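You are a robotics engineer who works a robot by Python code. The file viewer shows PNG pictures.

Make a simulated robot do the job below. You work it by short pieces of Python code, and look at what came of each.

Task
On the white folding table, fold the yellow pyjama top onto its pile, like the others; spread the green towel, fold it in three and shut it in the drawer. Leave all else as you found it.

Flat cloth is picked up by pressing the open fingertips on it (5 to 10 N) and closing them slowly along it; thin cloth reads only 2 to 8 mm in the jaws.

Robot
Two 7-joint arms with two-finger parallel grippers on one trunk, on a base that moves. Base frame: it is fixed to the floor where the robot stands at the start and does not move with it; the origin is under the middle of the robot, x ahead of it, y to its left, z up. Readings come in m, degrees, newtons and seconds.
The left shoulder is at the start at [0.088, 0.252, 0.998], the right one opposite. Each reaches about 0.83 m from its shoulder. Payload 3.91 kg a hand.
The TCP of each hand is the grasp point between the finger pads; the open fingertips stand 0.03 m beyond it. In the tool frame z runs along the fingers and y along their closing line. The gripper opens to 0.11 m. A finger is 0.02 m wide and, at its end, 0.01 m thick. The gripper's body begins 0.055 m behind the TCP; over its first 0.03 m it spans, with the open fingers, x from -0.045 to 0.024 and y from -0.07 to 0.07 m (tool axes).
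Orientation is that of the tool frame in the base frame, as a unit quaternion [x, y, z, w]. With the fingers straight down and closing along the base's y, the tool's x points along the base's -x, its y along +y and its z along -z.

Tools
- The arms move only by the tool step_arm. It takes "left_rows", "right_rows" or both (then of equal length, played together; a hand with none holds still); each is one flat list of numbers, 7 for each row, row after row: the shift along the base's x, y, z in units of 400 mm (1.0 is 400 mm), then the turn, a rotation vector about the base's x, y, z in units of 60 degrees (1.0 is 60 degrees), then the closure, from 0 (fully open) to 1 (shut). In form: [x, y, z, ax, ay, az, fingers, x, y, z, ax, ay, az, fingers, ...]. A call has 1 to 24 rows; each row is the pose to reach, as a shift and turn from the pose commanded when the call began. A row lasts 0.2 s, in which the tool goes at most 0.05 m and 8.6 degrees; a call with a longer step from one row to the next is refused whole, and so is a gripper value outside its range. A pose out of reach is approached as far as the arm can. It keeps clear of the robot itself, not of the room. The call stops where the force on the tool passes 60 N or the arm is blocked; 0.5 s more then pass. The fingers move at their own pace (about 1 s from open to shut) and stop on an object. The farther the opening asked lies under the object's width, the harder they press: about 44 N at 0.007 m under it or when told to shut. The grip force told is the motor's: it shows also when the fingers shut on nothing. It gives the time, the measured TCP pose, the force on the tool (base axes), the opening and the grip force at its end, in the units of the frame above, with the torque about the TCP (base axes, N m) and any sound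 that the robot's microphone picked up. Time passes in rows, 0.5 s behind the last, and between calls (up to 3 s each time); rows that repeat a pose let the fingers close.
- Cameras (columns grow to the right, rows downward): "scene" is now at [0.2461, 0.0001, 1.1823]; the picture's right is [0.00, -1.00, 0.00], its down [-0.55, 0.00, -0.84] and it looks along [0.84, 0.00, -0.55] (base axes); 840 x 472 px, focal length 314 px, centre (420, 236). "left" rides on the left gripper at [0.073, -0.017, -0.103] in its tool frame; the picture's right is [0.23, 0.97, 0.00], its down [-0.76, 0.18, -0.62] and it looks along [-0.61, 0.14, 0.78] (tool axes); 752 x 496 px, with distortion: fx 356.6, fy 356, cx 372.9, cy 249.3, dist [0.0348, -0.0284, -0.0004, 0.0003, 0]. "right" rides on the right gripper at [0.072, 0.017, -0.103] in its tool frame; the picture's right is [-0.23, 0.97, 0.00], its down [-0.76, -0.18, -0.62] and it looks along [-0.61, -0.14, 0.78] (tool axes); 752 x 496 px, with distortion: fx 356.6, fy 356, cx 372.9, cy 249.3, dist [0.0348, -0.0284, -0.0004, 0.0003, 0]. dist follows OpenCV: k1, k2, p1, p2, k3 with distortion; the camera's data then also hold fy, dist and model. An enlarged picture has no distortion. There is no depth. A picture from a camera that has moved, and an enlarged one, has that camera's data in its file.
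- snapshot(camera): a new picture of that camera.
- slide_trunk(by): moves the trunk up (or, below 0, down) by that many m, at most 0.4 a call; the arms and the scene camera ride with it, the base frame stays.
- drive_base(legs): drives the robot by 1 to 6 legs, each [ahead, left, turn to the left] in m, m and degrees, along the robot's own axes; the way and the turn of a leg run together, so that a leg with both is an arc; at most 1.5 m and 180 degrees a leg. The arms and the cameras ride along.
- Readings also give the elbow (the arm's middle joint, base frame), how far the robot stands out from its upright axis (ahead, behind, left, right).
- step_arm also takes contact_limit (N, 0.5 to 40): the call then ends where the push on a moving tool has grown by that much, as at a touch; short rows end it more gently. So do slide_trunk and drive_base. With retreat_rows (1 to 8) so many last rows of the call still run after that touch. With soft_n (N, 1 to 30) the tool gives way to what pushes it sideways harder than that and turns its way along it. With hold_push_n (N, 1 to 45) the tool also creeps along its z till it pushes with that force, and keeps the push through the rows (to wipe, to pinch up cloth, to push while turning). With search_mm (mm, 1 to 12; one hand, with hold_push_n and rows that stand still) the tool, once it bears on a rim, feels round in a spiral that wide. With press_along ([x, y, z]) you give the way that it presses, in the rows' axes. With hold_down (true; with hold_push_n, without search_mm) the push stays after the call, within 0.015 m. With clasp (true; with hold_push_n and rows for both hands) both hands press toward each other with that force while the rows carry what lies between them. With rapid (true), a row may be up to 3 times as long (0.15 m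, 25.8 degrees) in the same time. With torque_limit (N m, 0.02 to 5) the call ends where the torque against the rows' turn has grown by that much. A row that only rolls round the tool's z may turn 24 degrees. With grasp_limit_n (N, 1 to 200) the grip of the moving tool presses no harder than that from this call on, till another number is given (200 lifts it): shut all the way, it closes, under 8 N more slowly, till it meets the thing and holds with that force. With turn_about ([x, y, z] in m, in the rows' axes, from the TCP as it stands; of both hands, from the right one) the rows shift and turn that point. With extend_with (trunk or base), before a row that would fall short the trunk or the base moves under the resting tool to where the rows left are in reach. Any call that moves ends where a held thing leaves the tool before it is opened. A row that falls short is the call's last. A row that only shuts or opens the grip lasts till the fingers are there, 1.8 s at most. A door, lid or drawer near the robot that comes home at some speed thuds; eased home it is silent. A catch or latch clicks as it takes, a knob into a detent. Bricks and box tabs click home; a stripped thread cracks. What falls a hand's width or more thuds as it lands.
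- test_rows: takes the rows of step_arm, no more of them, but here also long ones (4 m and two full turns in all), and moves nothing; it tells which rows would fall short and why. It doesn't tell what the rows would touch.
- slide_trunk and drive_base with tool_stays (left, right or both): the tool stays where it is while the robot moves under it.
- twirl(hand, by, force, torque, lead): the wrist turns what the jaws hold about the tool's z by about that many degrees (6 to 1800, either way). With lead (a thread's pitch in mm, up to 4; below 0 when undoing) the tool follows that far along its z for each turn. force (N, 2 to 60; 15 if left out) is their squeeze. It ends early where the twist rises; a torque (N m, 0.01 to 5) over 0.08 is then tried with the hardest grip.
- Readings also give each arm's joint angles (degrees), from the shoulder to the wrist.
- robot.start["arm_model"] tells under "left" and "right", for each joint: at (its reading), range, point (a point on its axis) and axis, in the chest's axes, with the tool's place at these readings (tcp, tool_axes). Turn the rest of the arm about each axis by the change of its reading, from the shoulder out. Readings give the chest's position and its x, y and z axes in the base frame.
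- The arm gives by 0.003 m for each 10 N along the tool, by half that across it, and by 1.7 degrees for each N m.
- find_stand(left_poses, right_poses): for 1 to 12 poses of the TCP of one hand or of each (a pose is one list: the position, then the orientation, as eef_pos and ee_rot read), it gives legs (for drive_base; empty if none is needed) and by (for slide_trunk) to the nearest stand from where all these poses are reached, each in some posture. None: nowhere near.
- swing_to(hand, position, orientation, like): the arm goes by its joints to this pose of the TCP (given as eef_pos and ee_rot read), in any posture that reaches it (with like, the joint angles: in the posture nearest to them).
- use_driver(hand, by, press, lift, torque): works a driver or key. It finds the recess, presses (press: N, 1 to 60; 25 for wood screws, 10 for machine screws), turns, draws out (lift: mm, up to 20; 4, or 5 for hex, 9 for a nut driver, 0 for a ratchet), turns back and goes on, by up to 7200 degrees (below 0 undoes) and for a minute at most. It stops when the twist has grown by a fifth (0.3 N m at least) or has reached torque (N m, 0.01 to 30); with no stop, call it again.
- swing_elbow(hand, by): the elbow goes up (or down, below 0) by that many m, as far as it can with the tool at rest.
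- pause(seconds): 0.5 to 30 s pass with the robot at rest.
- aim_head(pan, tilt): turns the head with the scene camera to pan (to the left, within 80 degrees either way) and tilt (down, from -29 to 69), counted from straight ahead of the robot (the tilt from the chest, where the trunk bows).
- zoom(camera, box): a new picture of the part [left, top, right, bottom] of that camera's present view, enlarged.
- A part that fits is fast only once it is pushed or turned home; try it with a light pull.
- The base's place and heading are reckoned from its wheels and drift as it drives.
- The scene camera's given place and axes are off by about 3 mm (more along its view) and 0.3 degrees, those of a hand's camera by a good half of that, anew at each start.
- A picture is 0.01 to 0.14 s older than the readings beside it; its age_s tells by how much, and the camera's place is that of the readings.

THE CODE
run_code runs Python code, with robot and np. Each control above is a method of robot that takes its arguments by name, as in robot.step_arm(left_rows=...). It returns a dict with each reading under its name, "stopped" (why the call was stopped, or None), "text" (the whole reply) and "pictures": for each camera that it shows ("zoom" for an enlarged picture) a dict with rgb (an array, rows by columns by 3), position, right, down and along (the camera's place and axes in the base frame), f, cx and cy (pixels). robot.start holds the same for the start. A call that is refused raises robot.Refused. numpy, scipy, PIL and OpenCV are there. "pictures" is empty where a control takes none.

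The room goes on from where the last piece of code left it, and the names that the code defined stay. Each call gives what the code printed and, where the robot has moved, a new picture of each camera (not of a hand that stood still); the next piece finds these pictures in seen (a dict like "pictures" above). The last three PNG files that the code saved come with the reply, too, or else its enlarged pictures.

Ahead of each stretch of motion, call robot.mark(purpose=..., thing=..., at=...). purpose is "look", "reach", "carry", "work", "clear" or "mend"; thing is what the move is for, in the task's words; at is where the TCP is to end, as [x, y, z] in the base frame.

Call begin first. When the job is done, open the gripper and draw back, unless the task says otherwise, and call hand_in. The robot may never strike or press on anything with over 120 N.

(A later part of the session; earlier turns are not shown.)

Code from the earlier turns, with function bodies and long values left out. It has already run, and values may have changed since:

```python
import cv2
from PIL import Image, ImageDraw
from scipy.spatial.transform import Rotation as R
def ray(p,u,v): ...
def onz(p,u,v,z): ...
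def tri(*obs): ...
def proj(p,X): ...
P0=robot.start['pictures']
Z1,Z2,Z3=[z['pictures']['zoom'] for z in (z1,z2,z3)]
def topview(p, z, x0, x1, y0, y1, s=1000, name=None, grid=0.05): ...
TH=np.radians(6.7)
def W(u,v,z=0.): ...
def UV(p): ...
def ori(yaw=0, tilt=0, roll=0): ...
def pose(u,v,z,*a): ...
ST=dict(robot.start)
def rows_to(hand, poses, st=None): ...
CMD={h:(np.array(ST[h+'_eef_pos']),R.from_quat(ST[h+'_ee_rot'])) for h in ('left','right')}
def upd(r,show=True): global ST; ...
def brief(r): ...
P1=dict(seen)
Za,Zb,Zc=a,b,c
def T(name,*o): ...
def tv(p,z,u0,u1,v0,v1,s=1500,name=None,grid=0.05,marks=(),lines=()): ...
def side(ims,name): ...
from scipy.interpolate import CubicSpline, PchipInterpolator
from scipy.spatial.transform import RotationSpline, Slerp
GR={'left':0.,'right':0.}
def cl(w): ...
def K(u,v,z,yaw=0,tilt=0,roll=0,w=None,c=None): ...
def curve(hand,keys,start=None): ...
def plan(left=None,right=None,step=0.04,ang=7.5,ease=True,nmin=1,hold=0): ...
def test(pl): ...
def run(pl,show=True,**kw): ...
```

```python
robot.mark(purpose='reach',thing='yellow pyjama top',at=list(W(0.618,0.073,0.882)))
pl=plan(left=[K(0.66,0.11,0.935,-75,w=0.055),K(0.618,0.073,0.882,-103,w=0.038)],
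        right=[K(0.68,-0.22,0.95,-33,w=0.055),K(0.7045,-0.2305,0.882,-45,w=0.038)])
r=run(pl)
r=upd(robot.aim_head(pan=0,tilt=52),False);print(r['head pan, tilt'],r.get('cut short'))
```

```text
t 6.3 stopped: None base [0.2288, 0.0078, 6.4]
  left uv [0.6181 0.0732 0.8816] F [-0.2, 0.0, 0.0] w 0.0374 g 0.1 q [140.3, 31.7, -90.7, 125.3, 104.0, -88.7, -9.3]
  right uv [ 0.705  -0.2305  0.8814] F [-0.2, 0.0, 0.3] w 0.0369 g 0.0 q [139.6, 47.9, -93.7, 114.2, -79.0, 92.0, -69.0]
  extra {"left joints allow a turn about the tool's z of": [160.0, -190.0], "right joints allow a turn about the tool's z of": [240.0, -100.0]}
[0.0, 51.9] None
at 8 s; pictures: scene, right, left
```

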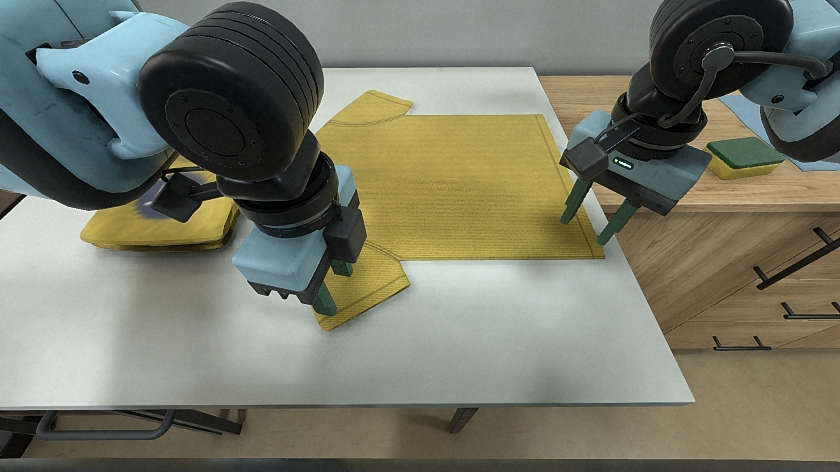

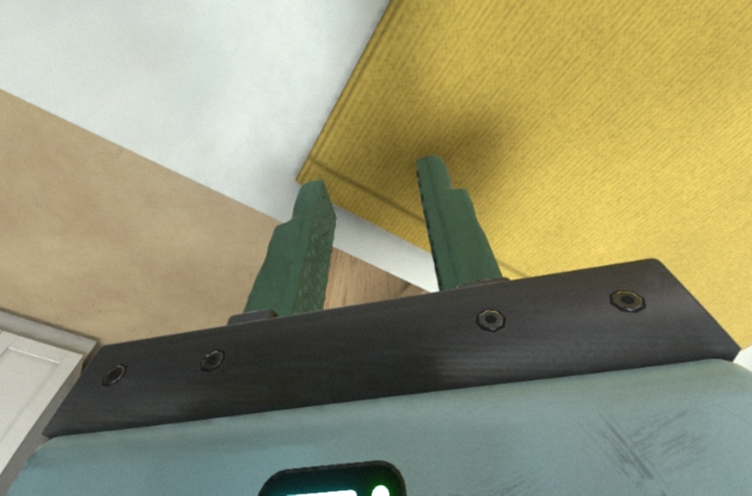

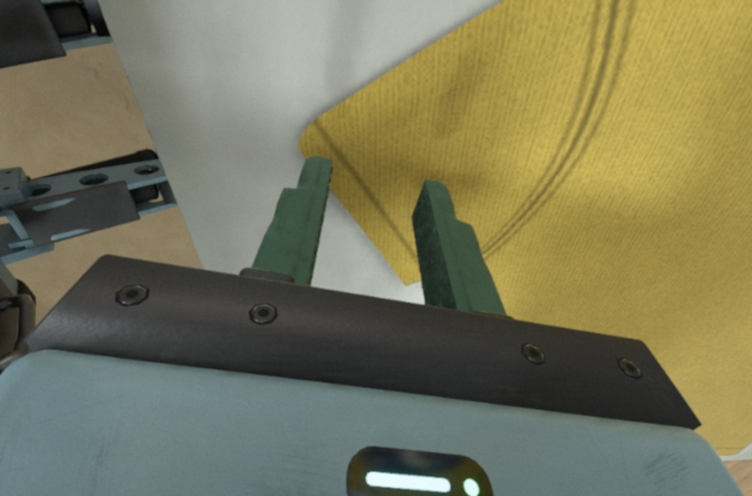

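```python
def foot(hand,w=None,pos=None,rot=None):
    p,r=CMD[hand]
    if pos is not None:p=pos
    if rot is not None:r=rot
    w=ST[hand+'_gripper_width'] if w is None else w
    out=[]
    for s in(-1,1):
        c=np.array([[-.01,s*w/2,.03],[.01,s*w/2,.03],[.01,s*(w/2+.01),.03],[-.01,s*(w/2+.01),.03],[-.01,s*w/2,.03]])
        out.append(UV(p+r.apply(c)))
    return out
def handview(hand,z,half=0.07,s=4000,pic=None):
    c=UV(CMD[hand][0])
    return tv(pic or seen[hand],z,c[0]-half,c[0]+half,c[1]-half,c[1]+half,s,grid=0.01*2,lines=foot(hand))
side([handview('left',0.826),handview('right',0.826)],'hv.png')
print(UV(onz(seen['right'],296,179,0.826)),UV(onz(seen['left'],301,148,0.826)))
T('hem',(seen['right'],296,179),(seen['scene'],605,258.5))
T('sl',(seen['left'],301,148),(seen['scene'],328,331))
T('sl1',(seen['left'],406,285),(seen['scene'],411,284))
```

```text
[ 0.6787 -0.2565  0.826 ] [0.5847 0.0816 0.826 ]
hem [ 0.6787 -0.253   0.8293] [0.0015, 0.0015]
sl [0.5867 0.0802 0.8266] [0.0025, 0.0025]
sl1 [ 0.6418 -0.0085  0.8261] [0.0036, 0.0036]
at 8 s; pictures: hv.png
```

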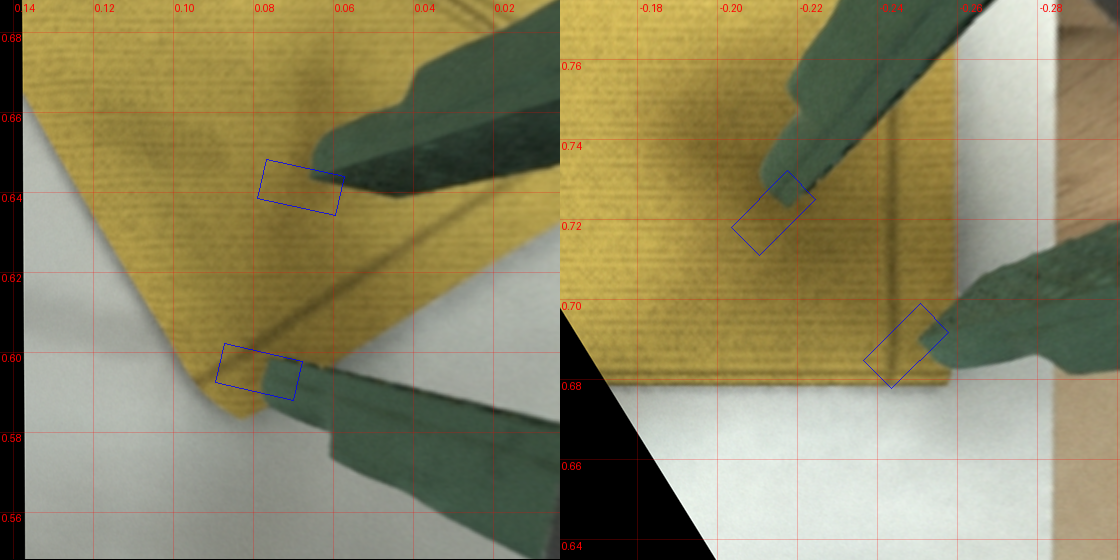

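```python
def here(hand,du=0,dv=0,dz=0,w=None,c=None,z=None,rot=None):
    p,r=CMD[hand];p=p+W(du,dv,dz)
    if z is not None:p[2]=z
    return (p,r if rot is None else rot,c if c is not None else (GR[hand] if w is None else cl(w)))
robot.mark(purpose='reach',thing='yellow pyjama top',at=list(W(0.618,0.073,0.855)))
pl={h:[here(h,z=0.872),here(h,z=0.863)]+[here(h,z=0.860)]*6 for h in('left','right')}
r=run(pl,hold_push_n=7)
print(r['text'])
```

```text
t 9.4 stopped: None base [0.2288, 0.0078, 6.4]
  left uv [0.6181 0.0731 0.8553] F [0.1, 0.8, 8.5] w 0.0374 g 0.1 q [137.4, 31.7, -92.7, 126.2, 99.7, -87.0, -8.4]
  right uv [ 0.705  -0.2302  0.8565] F [0.1, -1.1, 7.3] w 0.0369 g 0.0 q [136.7, 48.2, -94.6, 115.2, -82.2, 89.9, -68.5]
  extra {'left_mean force': [0.19, 0.64, 8.2], 'right_mean force': [-0.36, -0.93, 8.64], "left joints allow a turn about the tool's z of": [160.0, -190.0], "right joints allow a turn about the tool's z of": [240.0, -100.0]}
time: 9.4
left_eef_pos: [0.6054, 0.1447, 0.8553]
left_ee_rot: [0.744, 0.668, 0.002, 0.001]
left_wrist_force: [0.1, 0.8, 8.5]
left_mean force: [0.19, 0.64, 8.2]
left_ft_torque: [0.03, -0.07, 0.02]
left_gripper_width: 0.0374
left_grasp_force: 0.1
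left_joint angles: [137.4, 31.7, -92.7, 126.2, 99.7, -87.0, -8.4]
left_elbow: [0.5632, 0.4498, 1.0561]
right_eef_pos: [0.727, -0.1464, 0.8565]
right_ee_rot: [0.329, 0.944, 0.002, 0.002]
right_wrist_force: [0.1, -1.1, 7.3]
right_mean force: [-0.36, -0.93, 8.64]
right_ft_torque: [0.01, -0.04, 0.01]
right_gripper_width: 0.0369
right_grasp_force: 0.0
right_joint angles: [136.7, 48.2, -94.6, 115.2, -82.2, 89.9, -68.5]
right_elbow: [0.6078, -0.4321, 1.0411]
left joints allow a turn about the tool's z of: [160.0, -190.0]
right joints allow a turn about the tool's z of: [240.0, -100.0]
trunk travel left (down, up): [-0.257, 0.257]
robot x, y, heading: [0.2288, 0.0078, 6.4]
stands out: [0.53, 0.32, 0.46, 0.54]
chest position: [0.2996, 0.0165, 1.0097]
chest axes: [[0.806, 0.0901, -0.585], [-0.1111, 0.9938, -0.0001], [0.5814, 0.0651, 0.811]]
head pan, tilt: [0.0, 52.0]
at 10 s; pictures: scene, right, left
```

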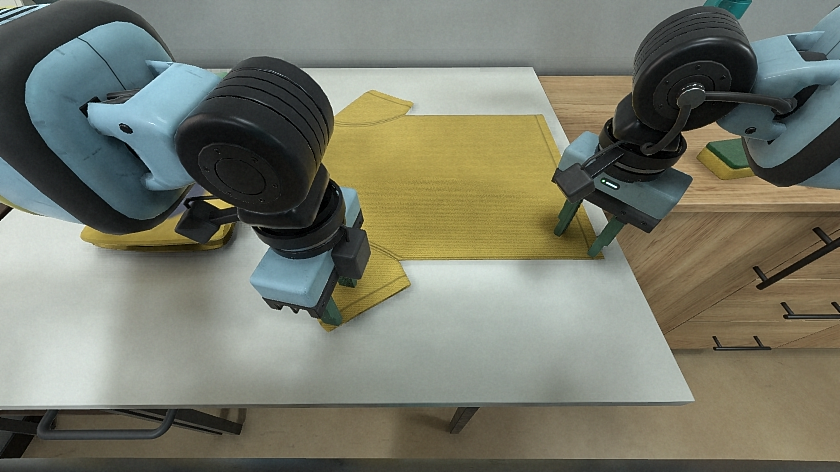

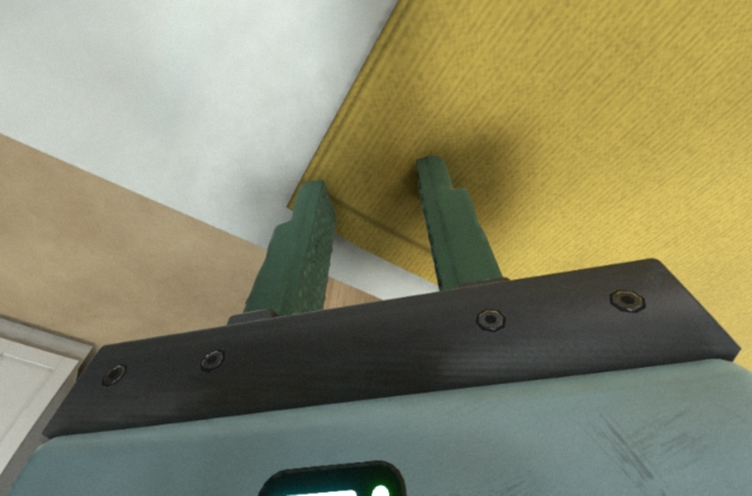

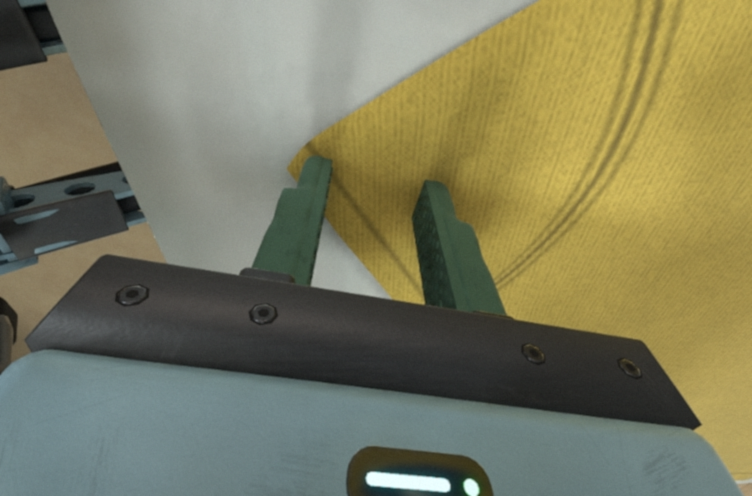

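```python
def pinch(dirs,push=7,dw=0.005,**kw):
    # dirs: hand -> (du,dv) shift of the TCP over the closing
    n=int(max(np.ceil(0.11*(1-GR[h])/dw) for h in dirs));n=min(n,20);pl={}
    for h,d in dirs.items():
        w0=0.11*(1-GR[h]);L=[]
        for i in range(1,n+1):
            f=i/n;L.append(here(h,d[0]*min(1,f*1.1),d[1]*min(1,f*1.1),w=w0*(1-f)))
        pl[h]=L+[L[-1]]*2
    return run(pl,hold_push_n=push,**kw)
robot.mark(purpose='work',thing='yellow pyjama top',at=list(W(0.634,0.069,0.855)))
r=pinch({'left':(0.016*0.974,-0.016*0.225),'right':(0.016*.707,0.016*.707)})
```

```text
t 16.5 stopped: None base [0.2288, 0.0078, 6.4]
  left uv [0.6328 0.07   0.8557] F [-1.9, 0.0, 7.1] w 0.0026 g 10.6 q [136.8, 31.3, -92.5, 123.2, 99.5, -87.3, -11.0]
  right uv [ 0.7154 -0.2196  0.8565] F [-1.8, -0.9, 6.7] w 0.0036 g 14.3 q [136.2, 45.6, -94.3, 112.3, -82.1, 90.0, -68.8]
  extra {'left_mean force': [-1.9, -0.08, 7.16], 'right_mean force': [-1.87, -0.86, 6.73], "left joints allow a turn about the tool's z of": [160.0, -190.0], "right joints allow a turn about the tool's z of": [240.0, -100.0]}
at 17 s; pictures: scene, right, left
```

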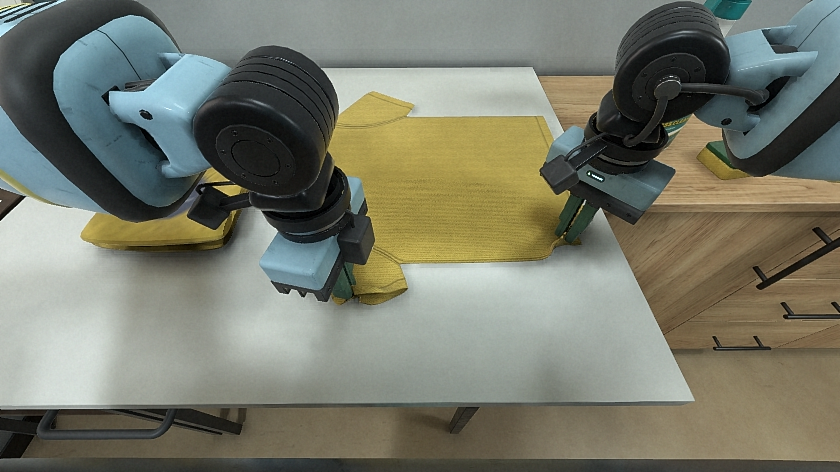

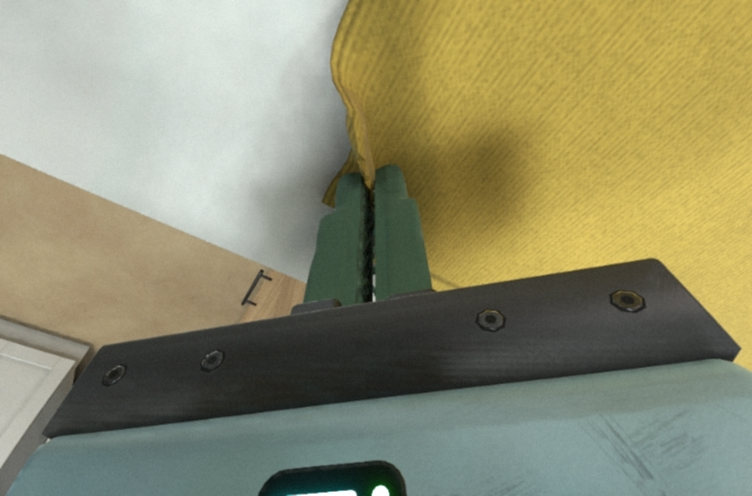

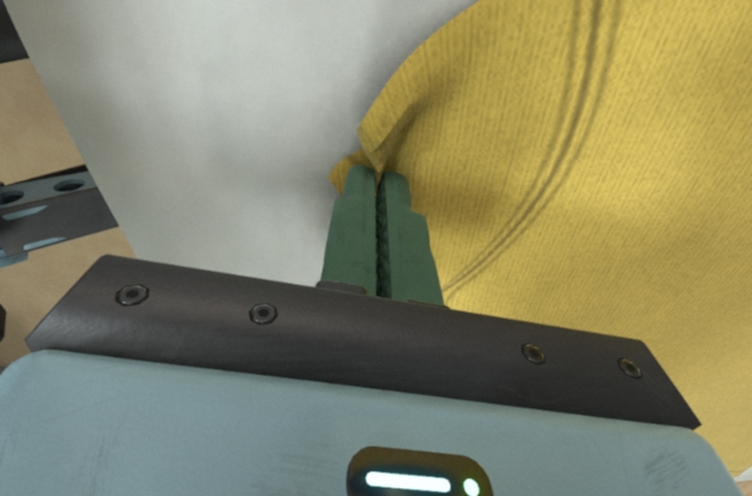

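```python
a=robot.zoom(camera='scene',box=[300,80,620,320])['pictures']['zoom']
tv(a,0.826,0.55,1.15,-0.32,0.25,1600,'m.png')
b=robot.zoom(camera='left',box=[280,60,480,240])['pictures']['zoom']
c=robot.zoom(camera='right',box=[280,30,480,240])['pictures']['zoom']
side([Image.fromarray(b['rgb']),Image.fromarray(c['rgb'])],'hv.png')
```

```text
at 17 s; pictures: m.png, hv.png
```

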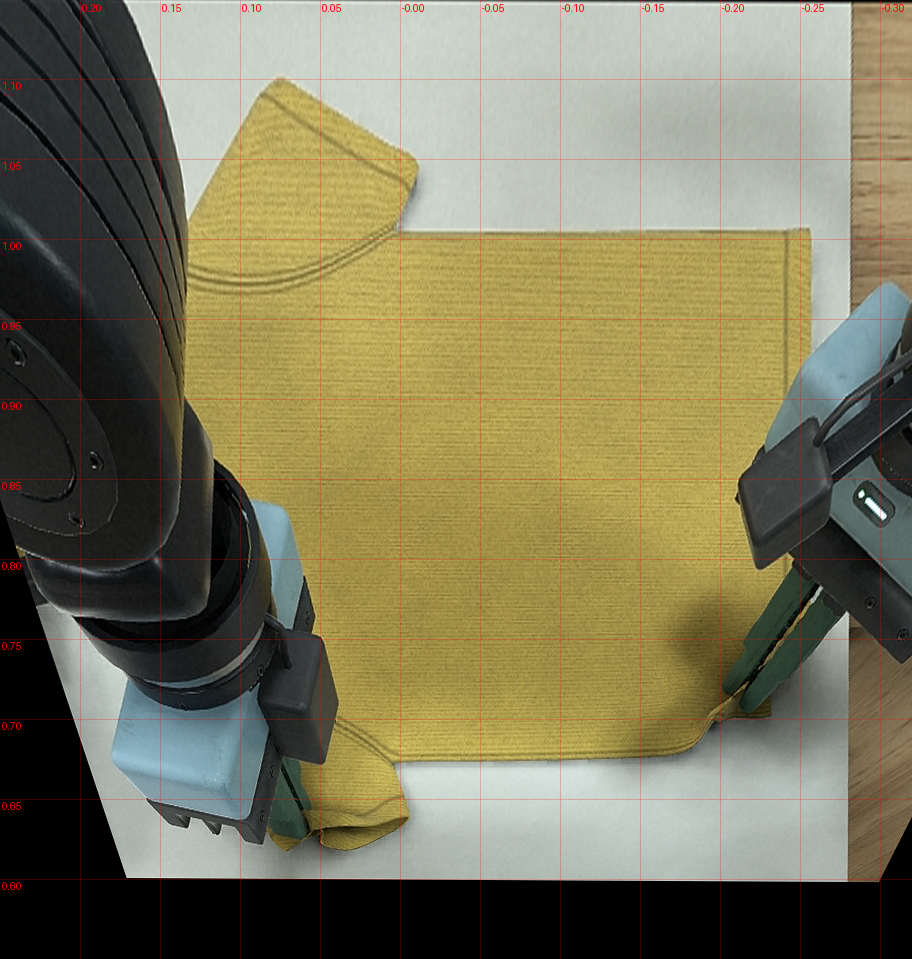

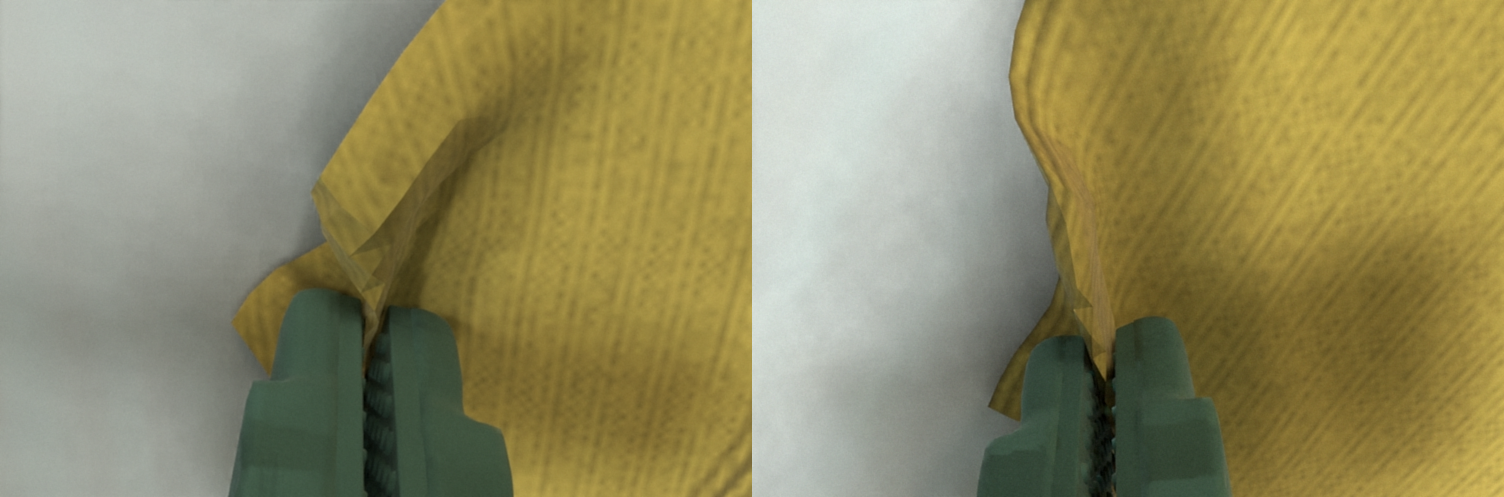

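```python
def oriL(yaw=0,lu=0,lv=0):
    # lu>0: fingers lean toward +u ; lv>0: toward +v (table axes), applied after the yaw
    Z=R.from_euler('z',TH)
    return Z*R.from_rotvec(np.radians([lv,-lu,0]))*R.from_euler('z',yaw,degrees=True)*R.from_quat([0,1,0,0])
def KT(u,v,z,yaw=0,lu=0,lv=0,w=None,c=None):
    r=oriL(yaw,lu,lv)
    return (W(u,v,z)-r.apply([0,0,0.03]),r,c if c is not None else (None if w is None else cl(w)))
def tip(h): p,r=CMD[h];return UV(p+r.apply([0,0,0.03]))
ZT=0.826
robot.mark(purpose='work',thing='yellow pyjama top',at=list(W(0.76,0.07,0.98)))
pl=plan(left=[KT(0.642,0.070,ZT+0.02,-102),KT(0.69,0.070,ZT+0.08,-97),KT(0.76,0.070,ZT+0.125,-90,-4)],
        right=[KT(0.720,-0.2196,ZT+0.012,-48),KT(0.742,-0.2196,ZT+0.04,-68,-4),KT(0.772,-0.2196,ZT+0.06,-90,-12)],step=0.022,ang=6)
print(test(pl))
r=run(pl)
```

```text
(10, 'every row is in reach')
t 18.9 stopped: None base [0.2288, 0.0078, 6.4]
  left uv [0.7626 0.07   0.9782] F [-0.3, -0.6, -0.2] w 0.0026 g 9.9 q [144.0, 21.9, -87.1, 84.1, 109.8, -103.0, -25.0]
  right uv [ 0.7785 -0.2187  0.9117] F [-0.5, -0.1, 0.1] w 0.0036 g 14.1 q [139.6, 33.9, -94.2, 84.1, -69.7, 102.6, -38.9]
  extra {"left joints allow a turn about the tool's z of": [150.0, -210.0], "right joints allow a turn about the tool's z of": [230.0, -130.0]}
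at 19 s; pictures: scene, right, left
```

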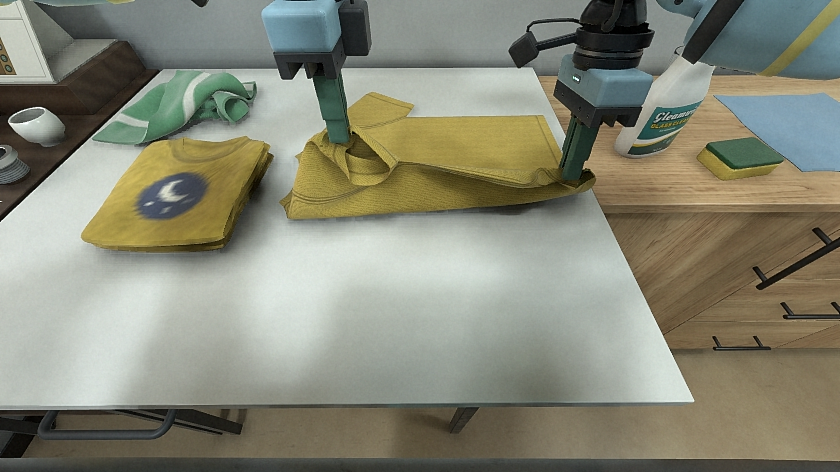

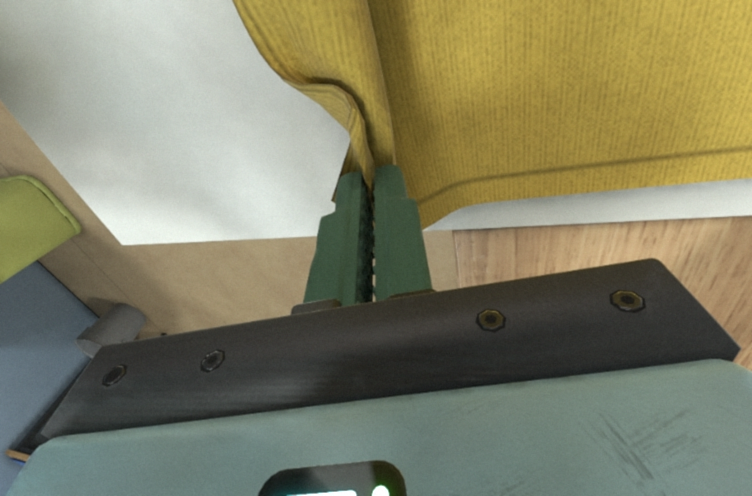

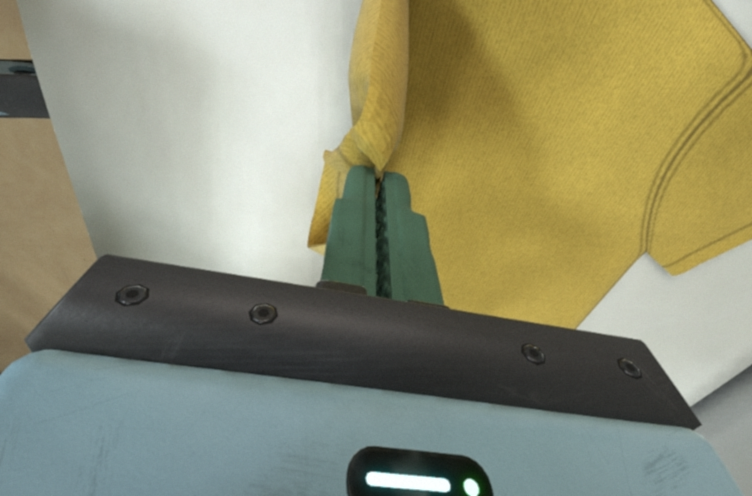

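```python
a=robot.zoom(camera='scene',box=[260,70,620,250])['pictures']['zoom']
b=robot.zoom(camera='scene',box=[70,50,290,170])['pictures']['zoom']
TOW0=b
```

```text
at 19 s; pictures: 060_zoom.png, 061_zoom.png
```

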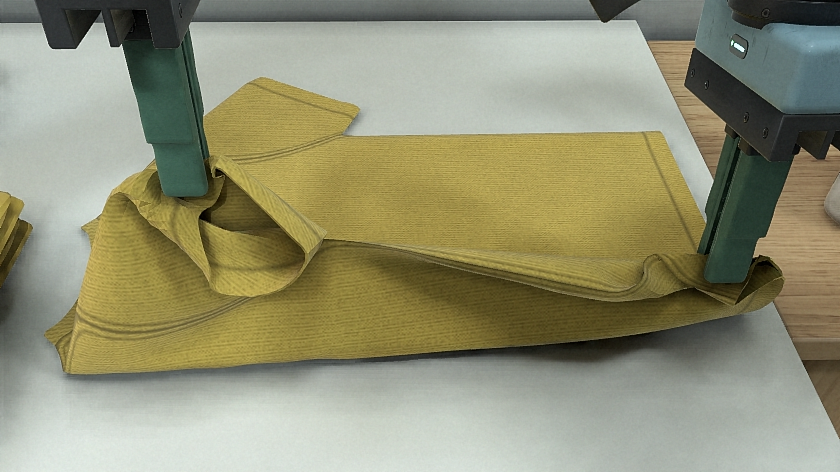

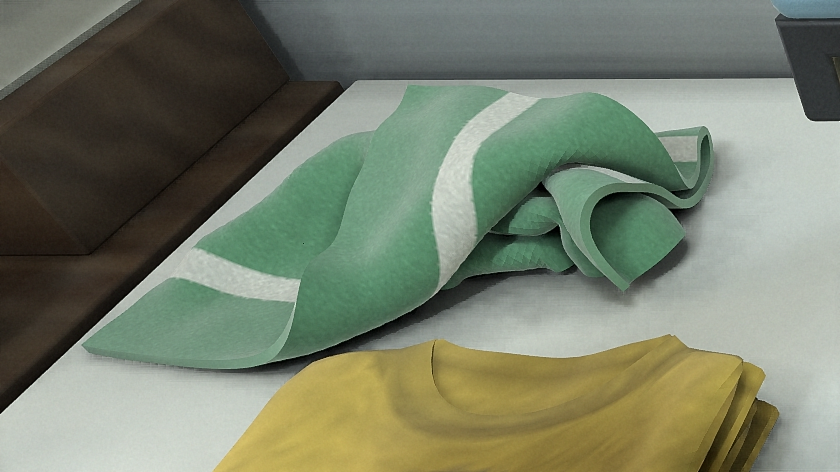

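```python
robot.mark(purpose='work',thing='yellow pyjama top',at=list(W(0.868,0.07,0.88)))
pl=plan(left=[KT(0.82,0.070,ZT+0.098,-83,-10),KT(0.860,0.070,ZT+0.028,-77,-15)],
        right=[KT(0.790,-0.219,ZT+0.05,-108,-26),KT(0.786,-0.219,ZT+0.022,-122,-38)],step=0.02,ang=6)
print(test(pl))
r=run(pl)
a=robot.zoom(camera='scene',box=[260,70,620,250])['pictures']['zoom']
```

```text
(10, 'every row is in reach')
t 21.6 stopped: None base [0.2288, 0.0078, 6.4]
  left uv [0.8677 0.0691 0.8829] F [-0.5, -0.9, 0.0] w 0.0026 g 10.1 q [133.6, 3.2, -93.6, 37.6, 106.4, -106.5, -40.2]
  right uv [ 0.8046 -0.2198  0.872 ] F [-0.2, -0.3, 0.5] w 0.0036 g 13.4 q [137.7, 16.3, -114.5, 48.5, -48.5, 115.4, -27.0]
  extra {"left joints allow a turn about the tool's z of": [130.0, -220.0], "right joints allow a turn about the tool's z of": [210.0, -140.0]}
at 22 s; pictures: scene, right, left, 064_zoom.png
```

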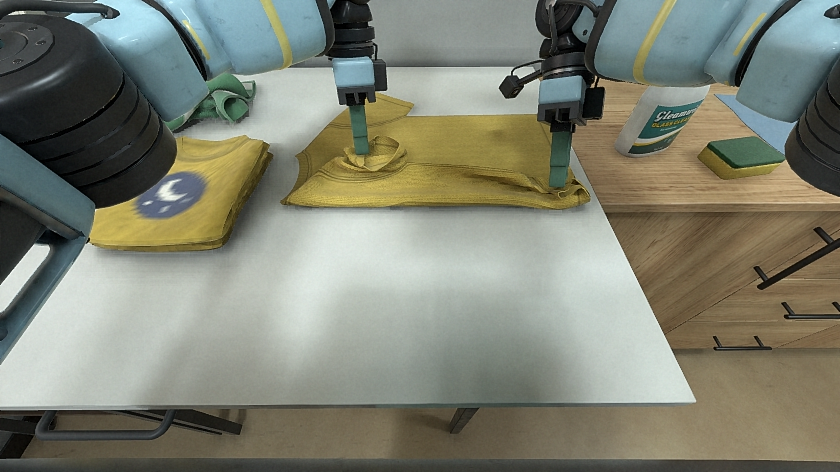

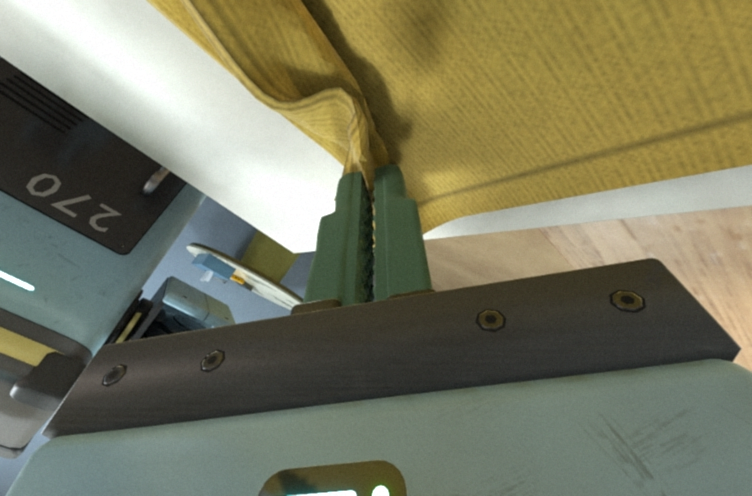

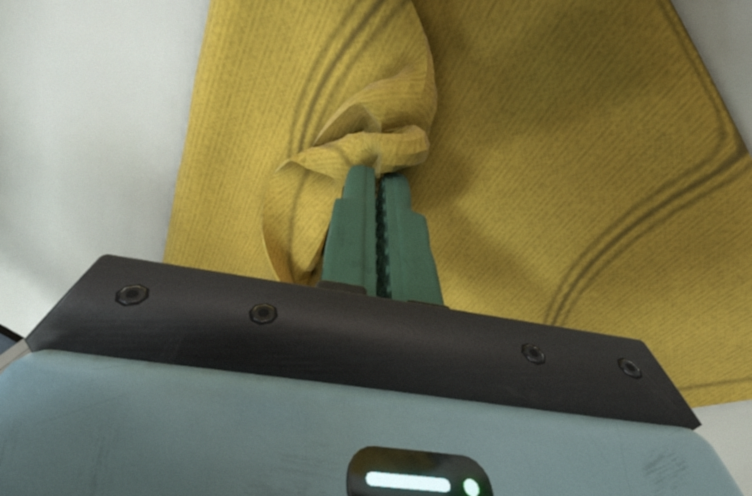

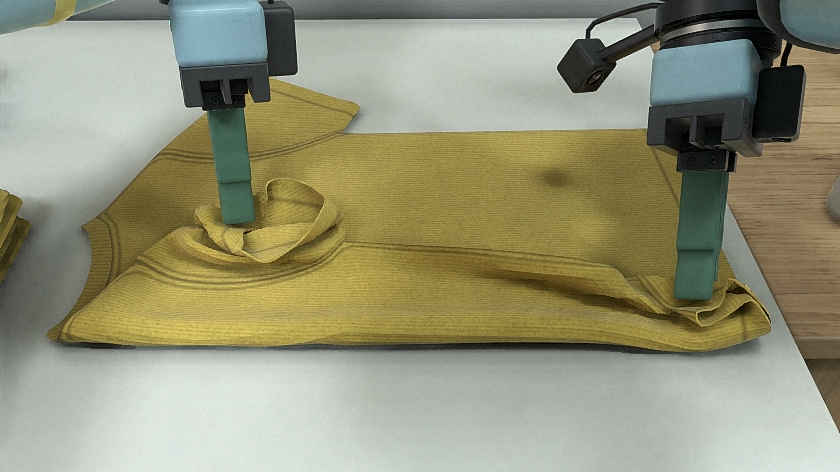

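```python
tv(a,0.832,0.68,1.15,-0.32,0.25,1800,'m.png')
print(tip('left'),tip('right'))
for u_,v_ in((100,344),(300,343),(550,342),(680,350),(765,333)): print(UV(onz(a,u_,v_,0.831)))
for u_,v_ in((350,133),(640,128),(48,336),(83,227)): print(UV(onz(a,u_,v_,0.826)))
```

```text
[0.8598 0.069  0.854 ] [ 0.7861 -0.2196  0.8483]
[0.7677 0.144  0.831 ]
[0.7679 0.0232 0.831 ]
[ 0.7679 -0.1281  0.831 ]
[ 0.7608 -0.2051  0.831 ]
[ 0.7747 -0.2608  0.831 ]
[ 1.0063 -0.0035  0.826 ]
[ 1.0123 -0.2404  0.826 ]
[0.7795 0.1803 0.826 ]
[0.8865 0.1841 0.826 ]
at 22 s; pictures: m.png
```

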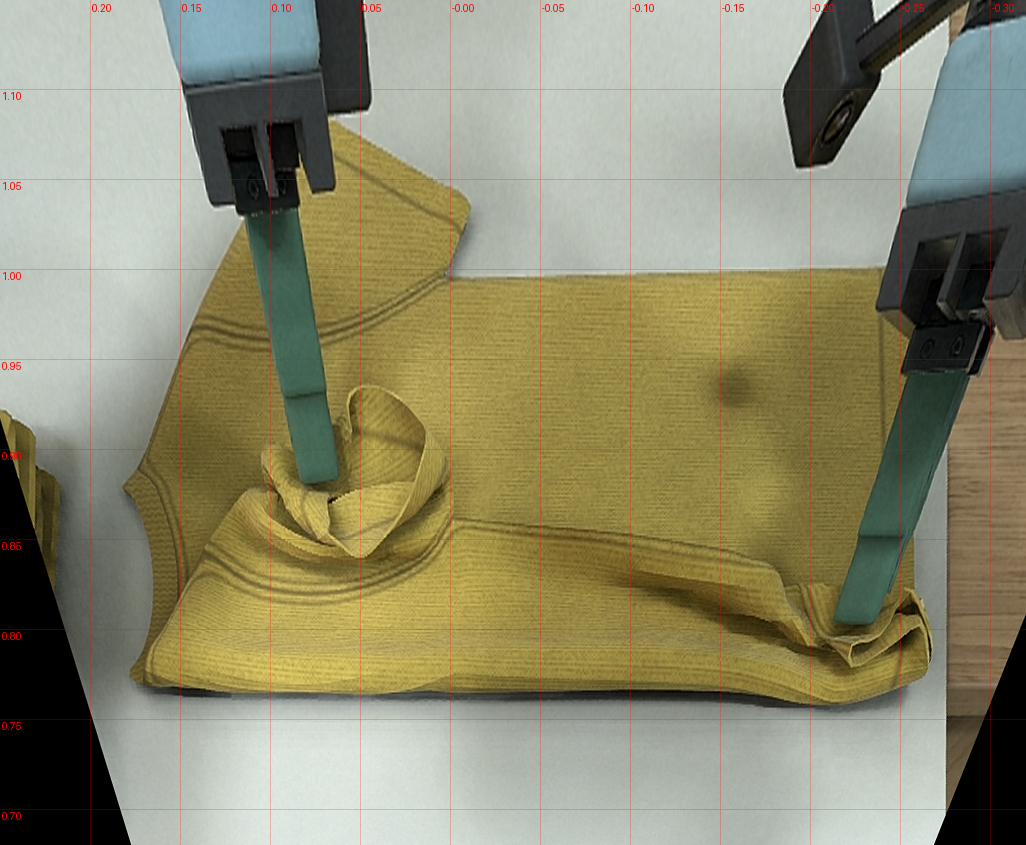

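```python
robot.mark(purpose='work',thing='yellow pyjama top',at=list(W(0.833,0.07,0.877)))
pl=plan(left=[KT(0.838,0.070,ZT+0.045,-77,-20),KT(0.822,0.070,ZT+0.024,-77,-26)],
        right=[KT(0.775,-0.217,ZT+0.026,-122,-38),KT(0.766,-0.216,ZT+0.020,-122,-38)],step=0.012,ang=6)
print(test(pl))
r=run(pl)
a=robot.zoom(camera='scene',box=[260,70,620,250])['pictures']['zoom']
tv(a,0.832,0.68,1.15,-0.32,0.25,1800,'m.png')
```

```text
(6, 'every row is in reach')
t 23.7 stopped: None base [0.2289, 0.0078, 6.4]
  left uv [0.8352 0.0698 0.8772] F [-0.2, -0.6, -0.5] w 0.0026 g 10.3 q [131.9, 3.2, -94.1, 38.0, 112.2, -113.7, -38.4]
  right uv [ 0.785  -0.2154  0.8696] F [0.0, -0.5, 0.9] w 0.0036 g 13.0 q [139.5, 19.3, -115.8, 57.4, -46.4, 112.0, -22.7]
  extra {"left joints allow a turn about the tool's z of": [130.0, -220.0], "right joints allow a turn about the tool's z of": [200.0, -150.0]}
at 24 s; pictures: scene, right, left, m.png
```

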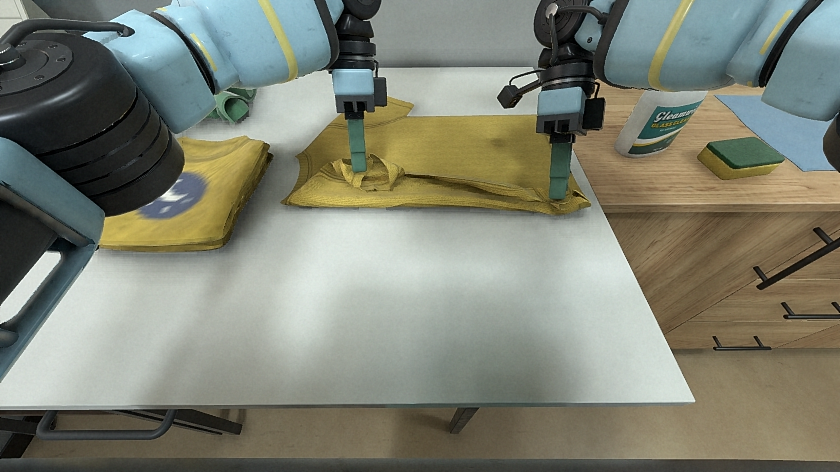

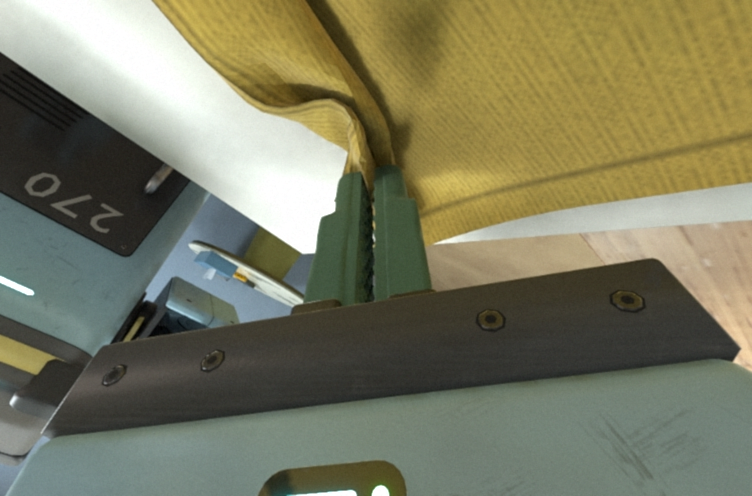

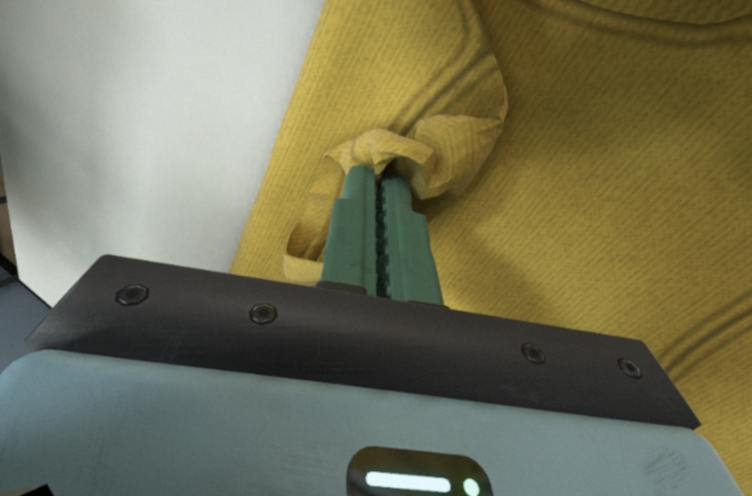

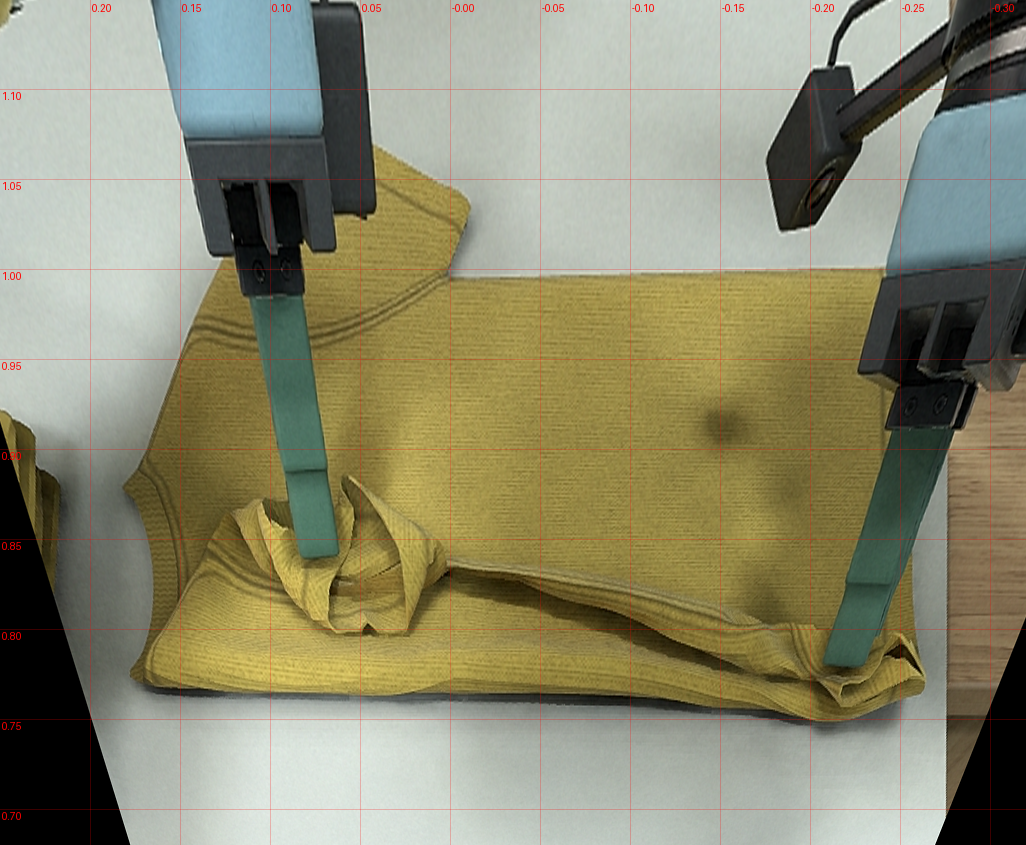

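```python
robot.mark(purpose='mend',thing='yellow pyjama top',at=list(W(0.735,0.07,0.97)))
pl=plan(left=[KT(0.785,0.070,ZT+0.095,-84,-14),KT(0.733,0.070,ZT+0.115,-90,-6)],
        right=[KT(0.764,-0.217,ZT+0.04,-112,-32),KT(0.757,-0.218,ZT+0.048,-102,-26)],step=0.025,ang=6)
r=run(pl)
a=robot.zoom(camera='scene',box=[260,70,620,250])['pictures']['zoom']
tv(a,0.832,0.68,1.15,-0.32,0.25,1800,'m.png')
```

```text
t 26.3 stopped: None base [0.2289, 0.0078, 6.4]
  left uv [0.7364 0.0711 0.9709] F [0.1, -0.5, -0.4] w 0.0026 g 10.8 q [146.8, 24.2, -90.9, 90.3, 114.8, -99.6, -21.7]
  right uv [ 0.7693 -0.2178  0.9007] F [-0.2, 0.1, 0.1] w 0.0036 g 12.7 q [145.4, 28.1, -110.1, 74.8, -52.8, 103.7, -34.2]
  extra {"left joints allow a turn about the tool's z of": [150.0, -200.0], "right joints allow a turn about the tool's z of": [220.0, -140.0]}
at 27 s; pictures: scene, right, left, m.png
```

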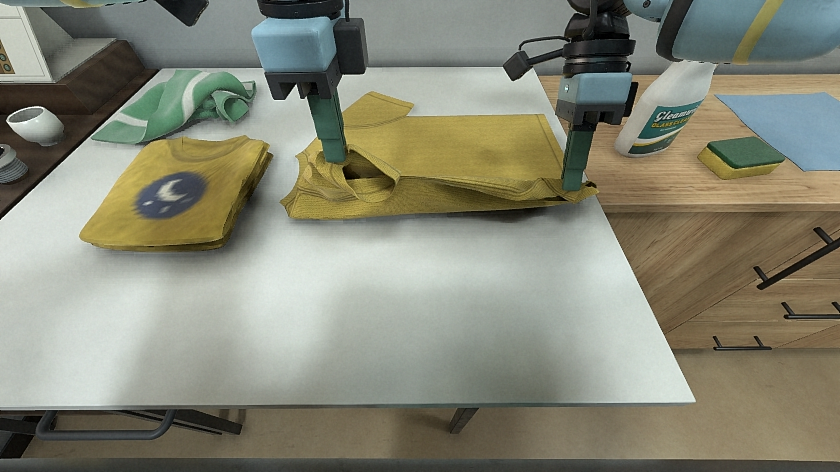

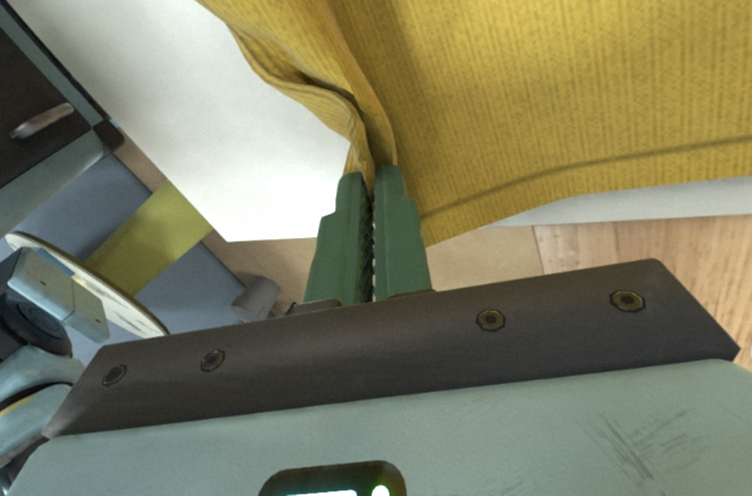

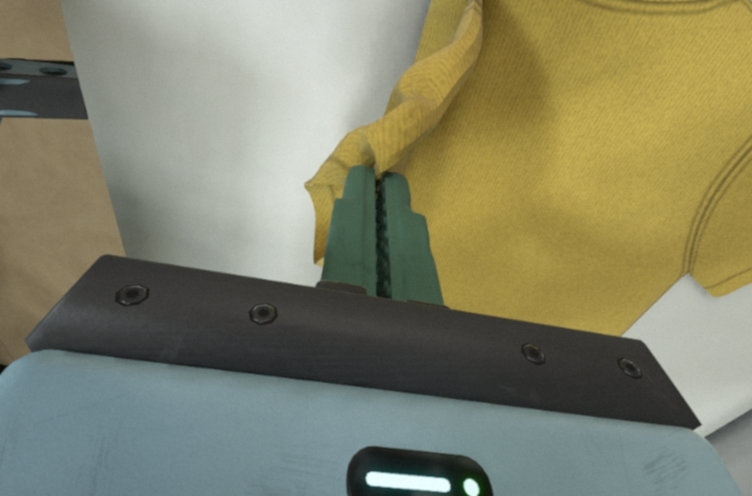

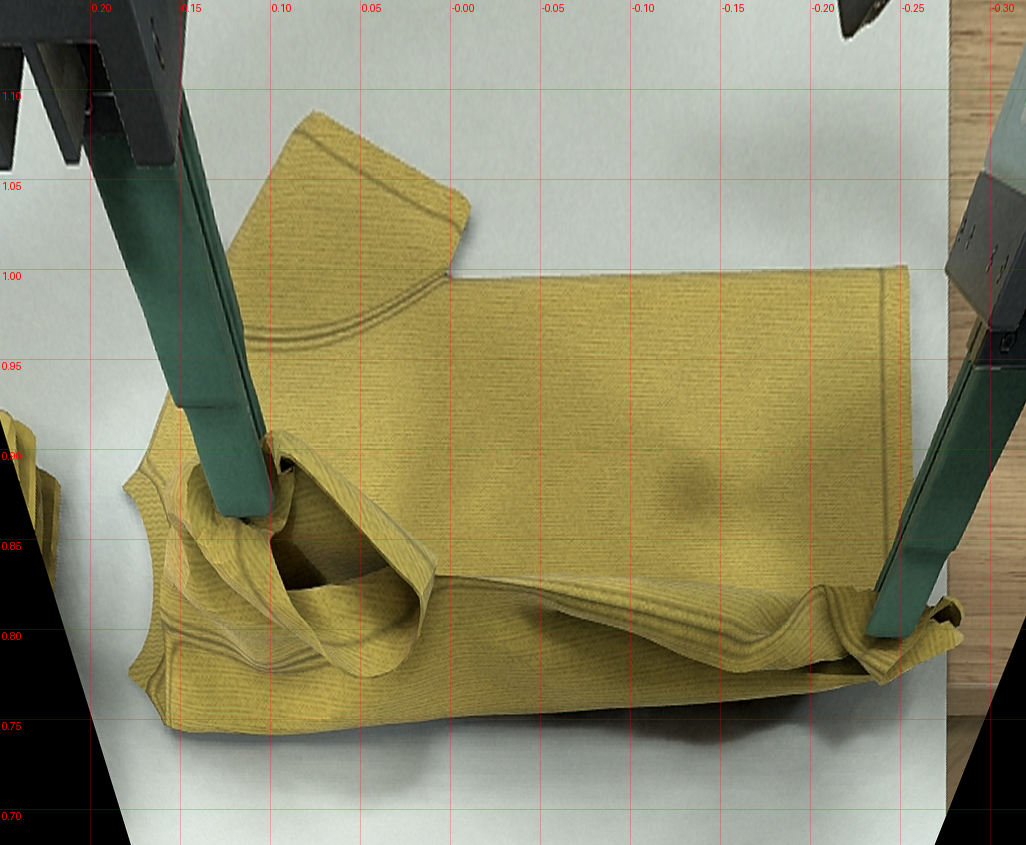

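```python
robot.mark(purpose='work',thing='yellow pyjama top',at=list(W(0.855,0.07,0.877)))
pl=plan(left=[KT(0.788,0.072,ZT+0.072,-84,-14),KT(0.843,0.072,ZT+0.024,-77,-21)],
        right=[KT(0.772,-0.218,ZT+0.036,-114,-33),KT(0.785,-0.219,ZT+0.021,-124,-38)],step=0.02,ang=6)
print(test(pl))
r=run(pl)
a=robot.zoom(camera='scene',box=[260,70,620,250])['pictures']['zoom']
tv(a,0.832,0.68,1.15,-0.32,0.25,1800,'m.png')
```

```text
(9, 'every row is in reach')
t 29.0 stopped: None base [0.2288, 0.0078, 6.4]
  left uv [0.8533 0.0713 0.8785] F [-0.3, -0.7, -0.4] w 0.0026 g 10.2 q [134.1, 2.6, -98.2, 36.3, 113.2, -109.1, -41.2]
  right uv [ 0.8038 -0.2189  0.8715] F [-0.5, -0.3, 0.4] w 0.0036 g 13.7 q [137.9, 16.2, -114.8, 48.9, -48.6, 115.2, -25.1]
  extra {"left joints allow a turn about the tool's z of": [130.0, -220.0], "right joints allow a turn about the tool's z of": [210.0, -140.0]}
at 29 s; pictures: scene, right, left, m.png
```

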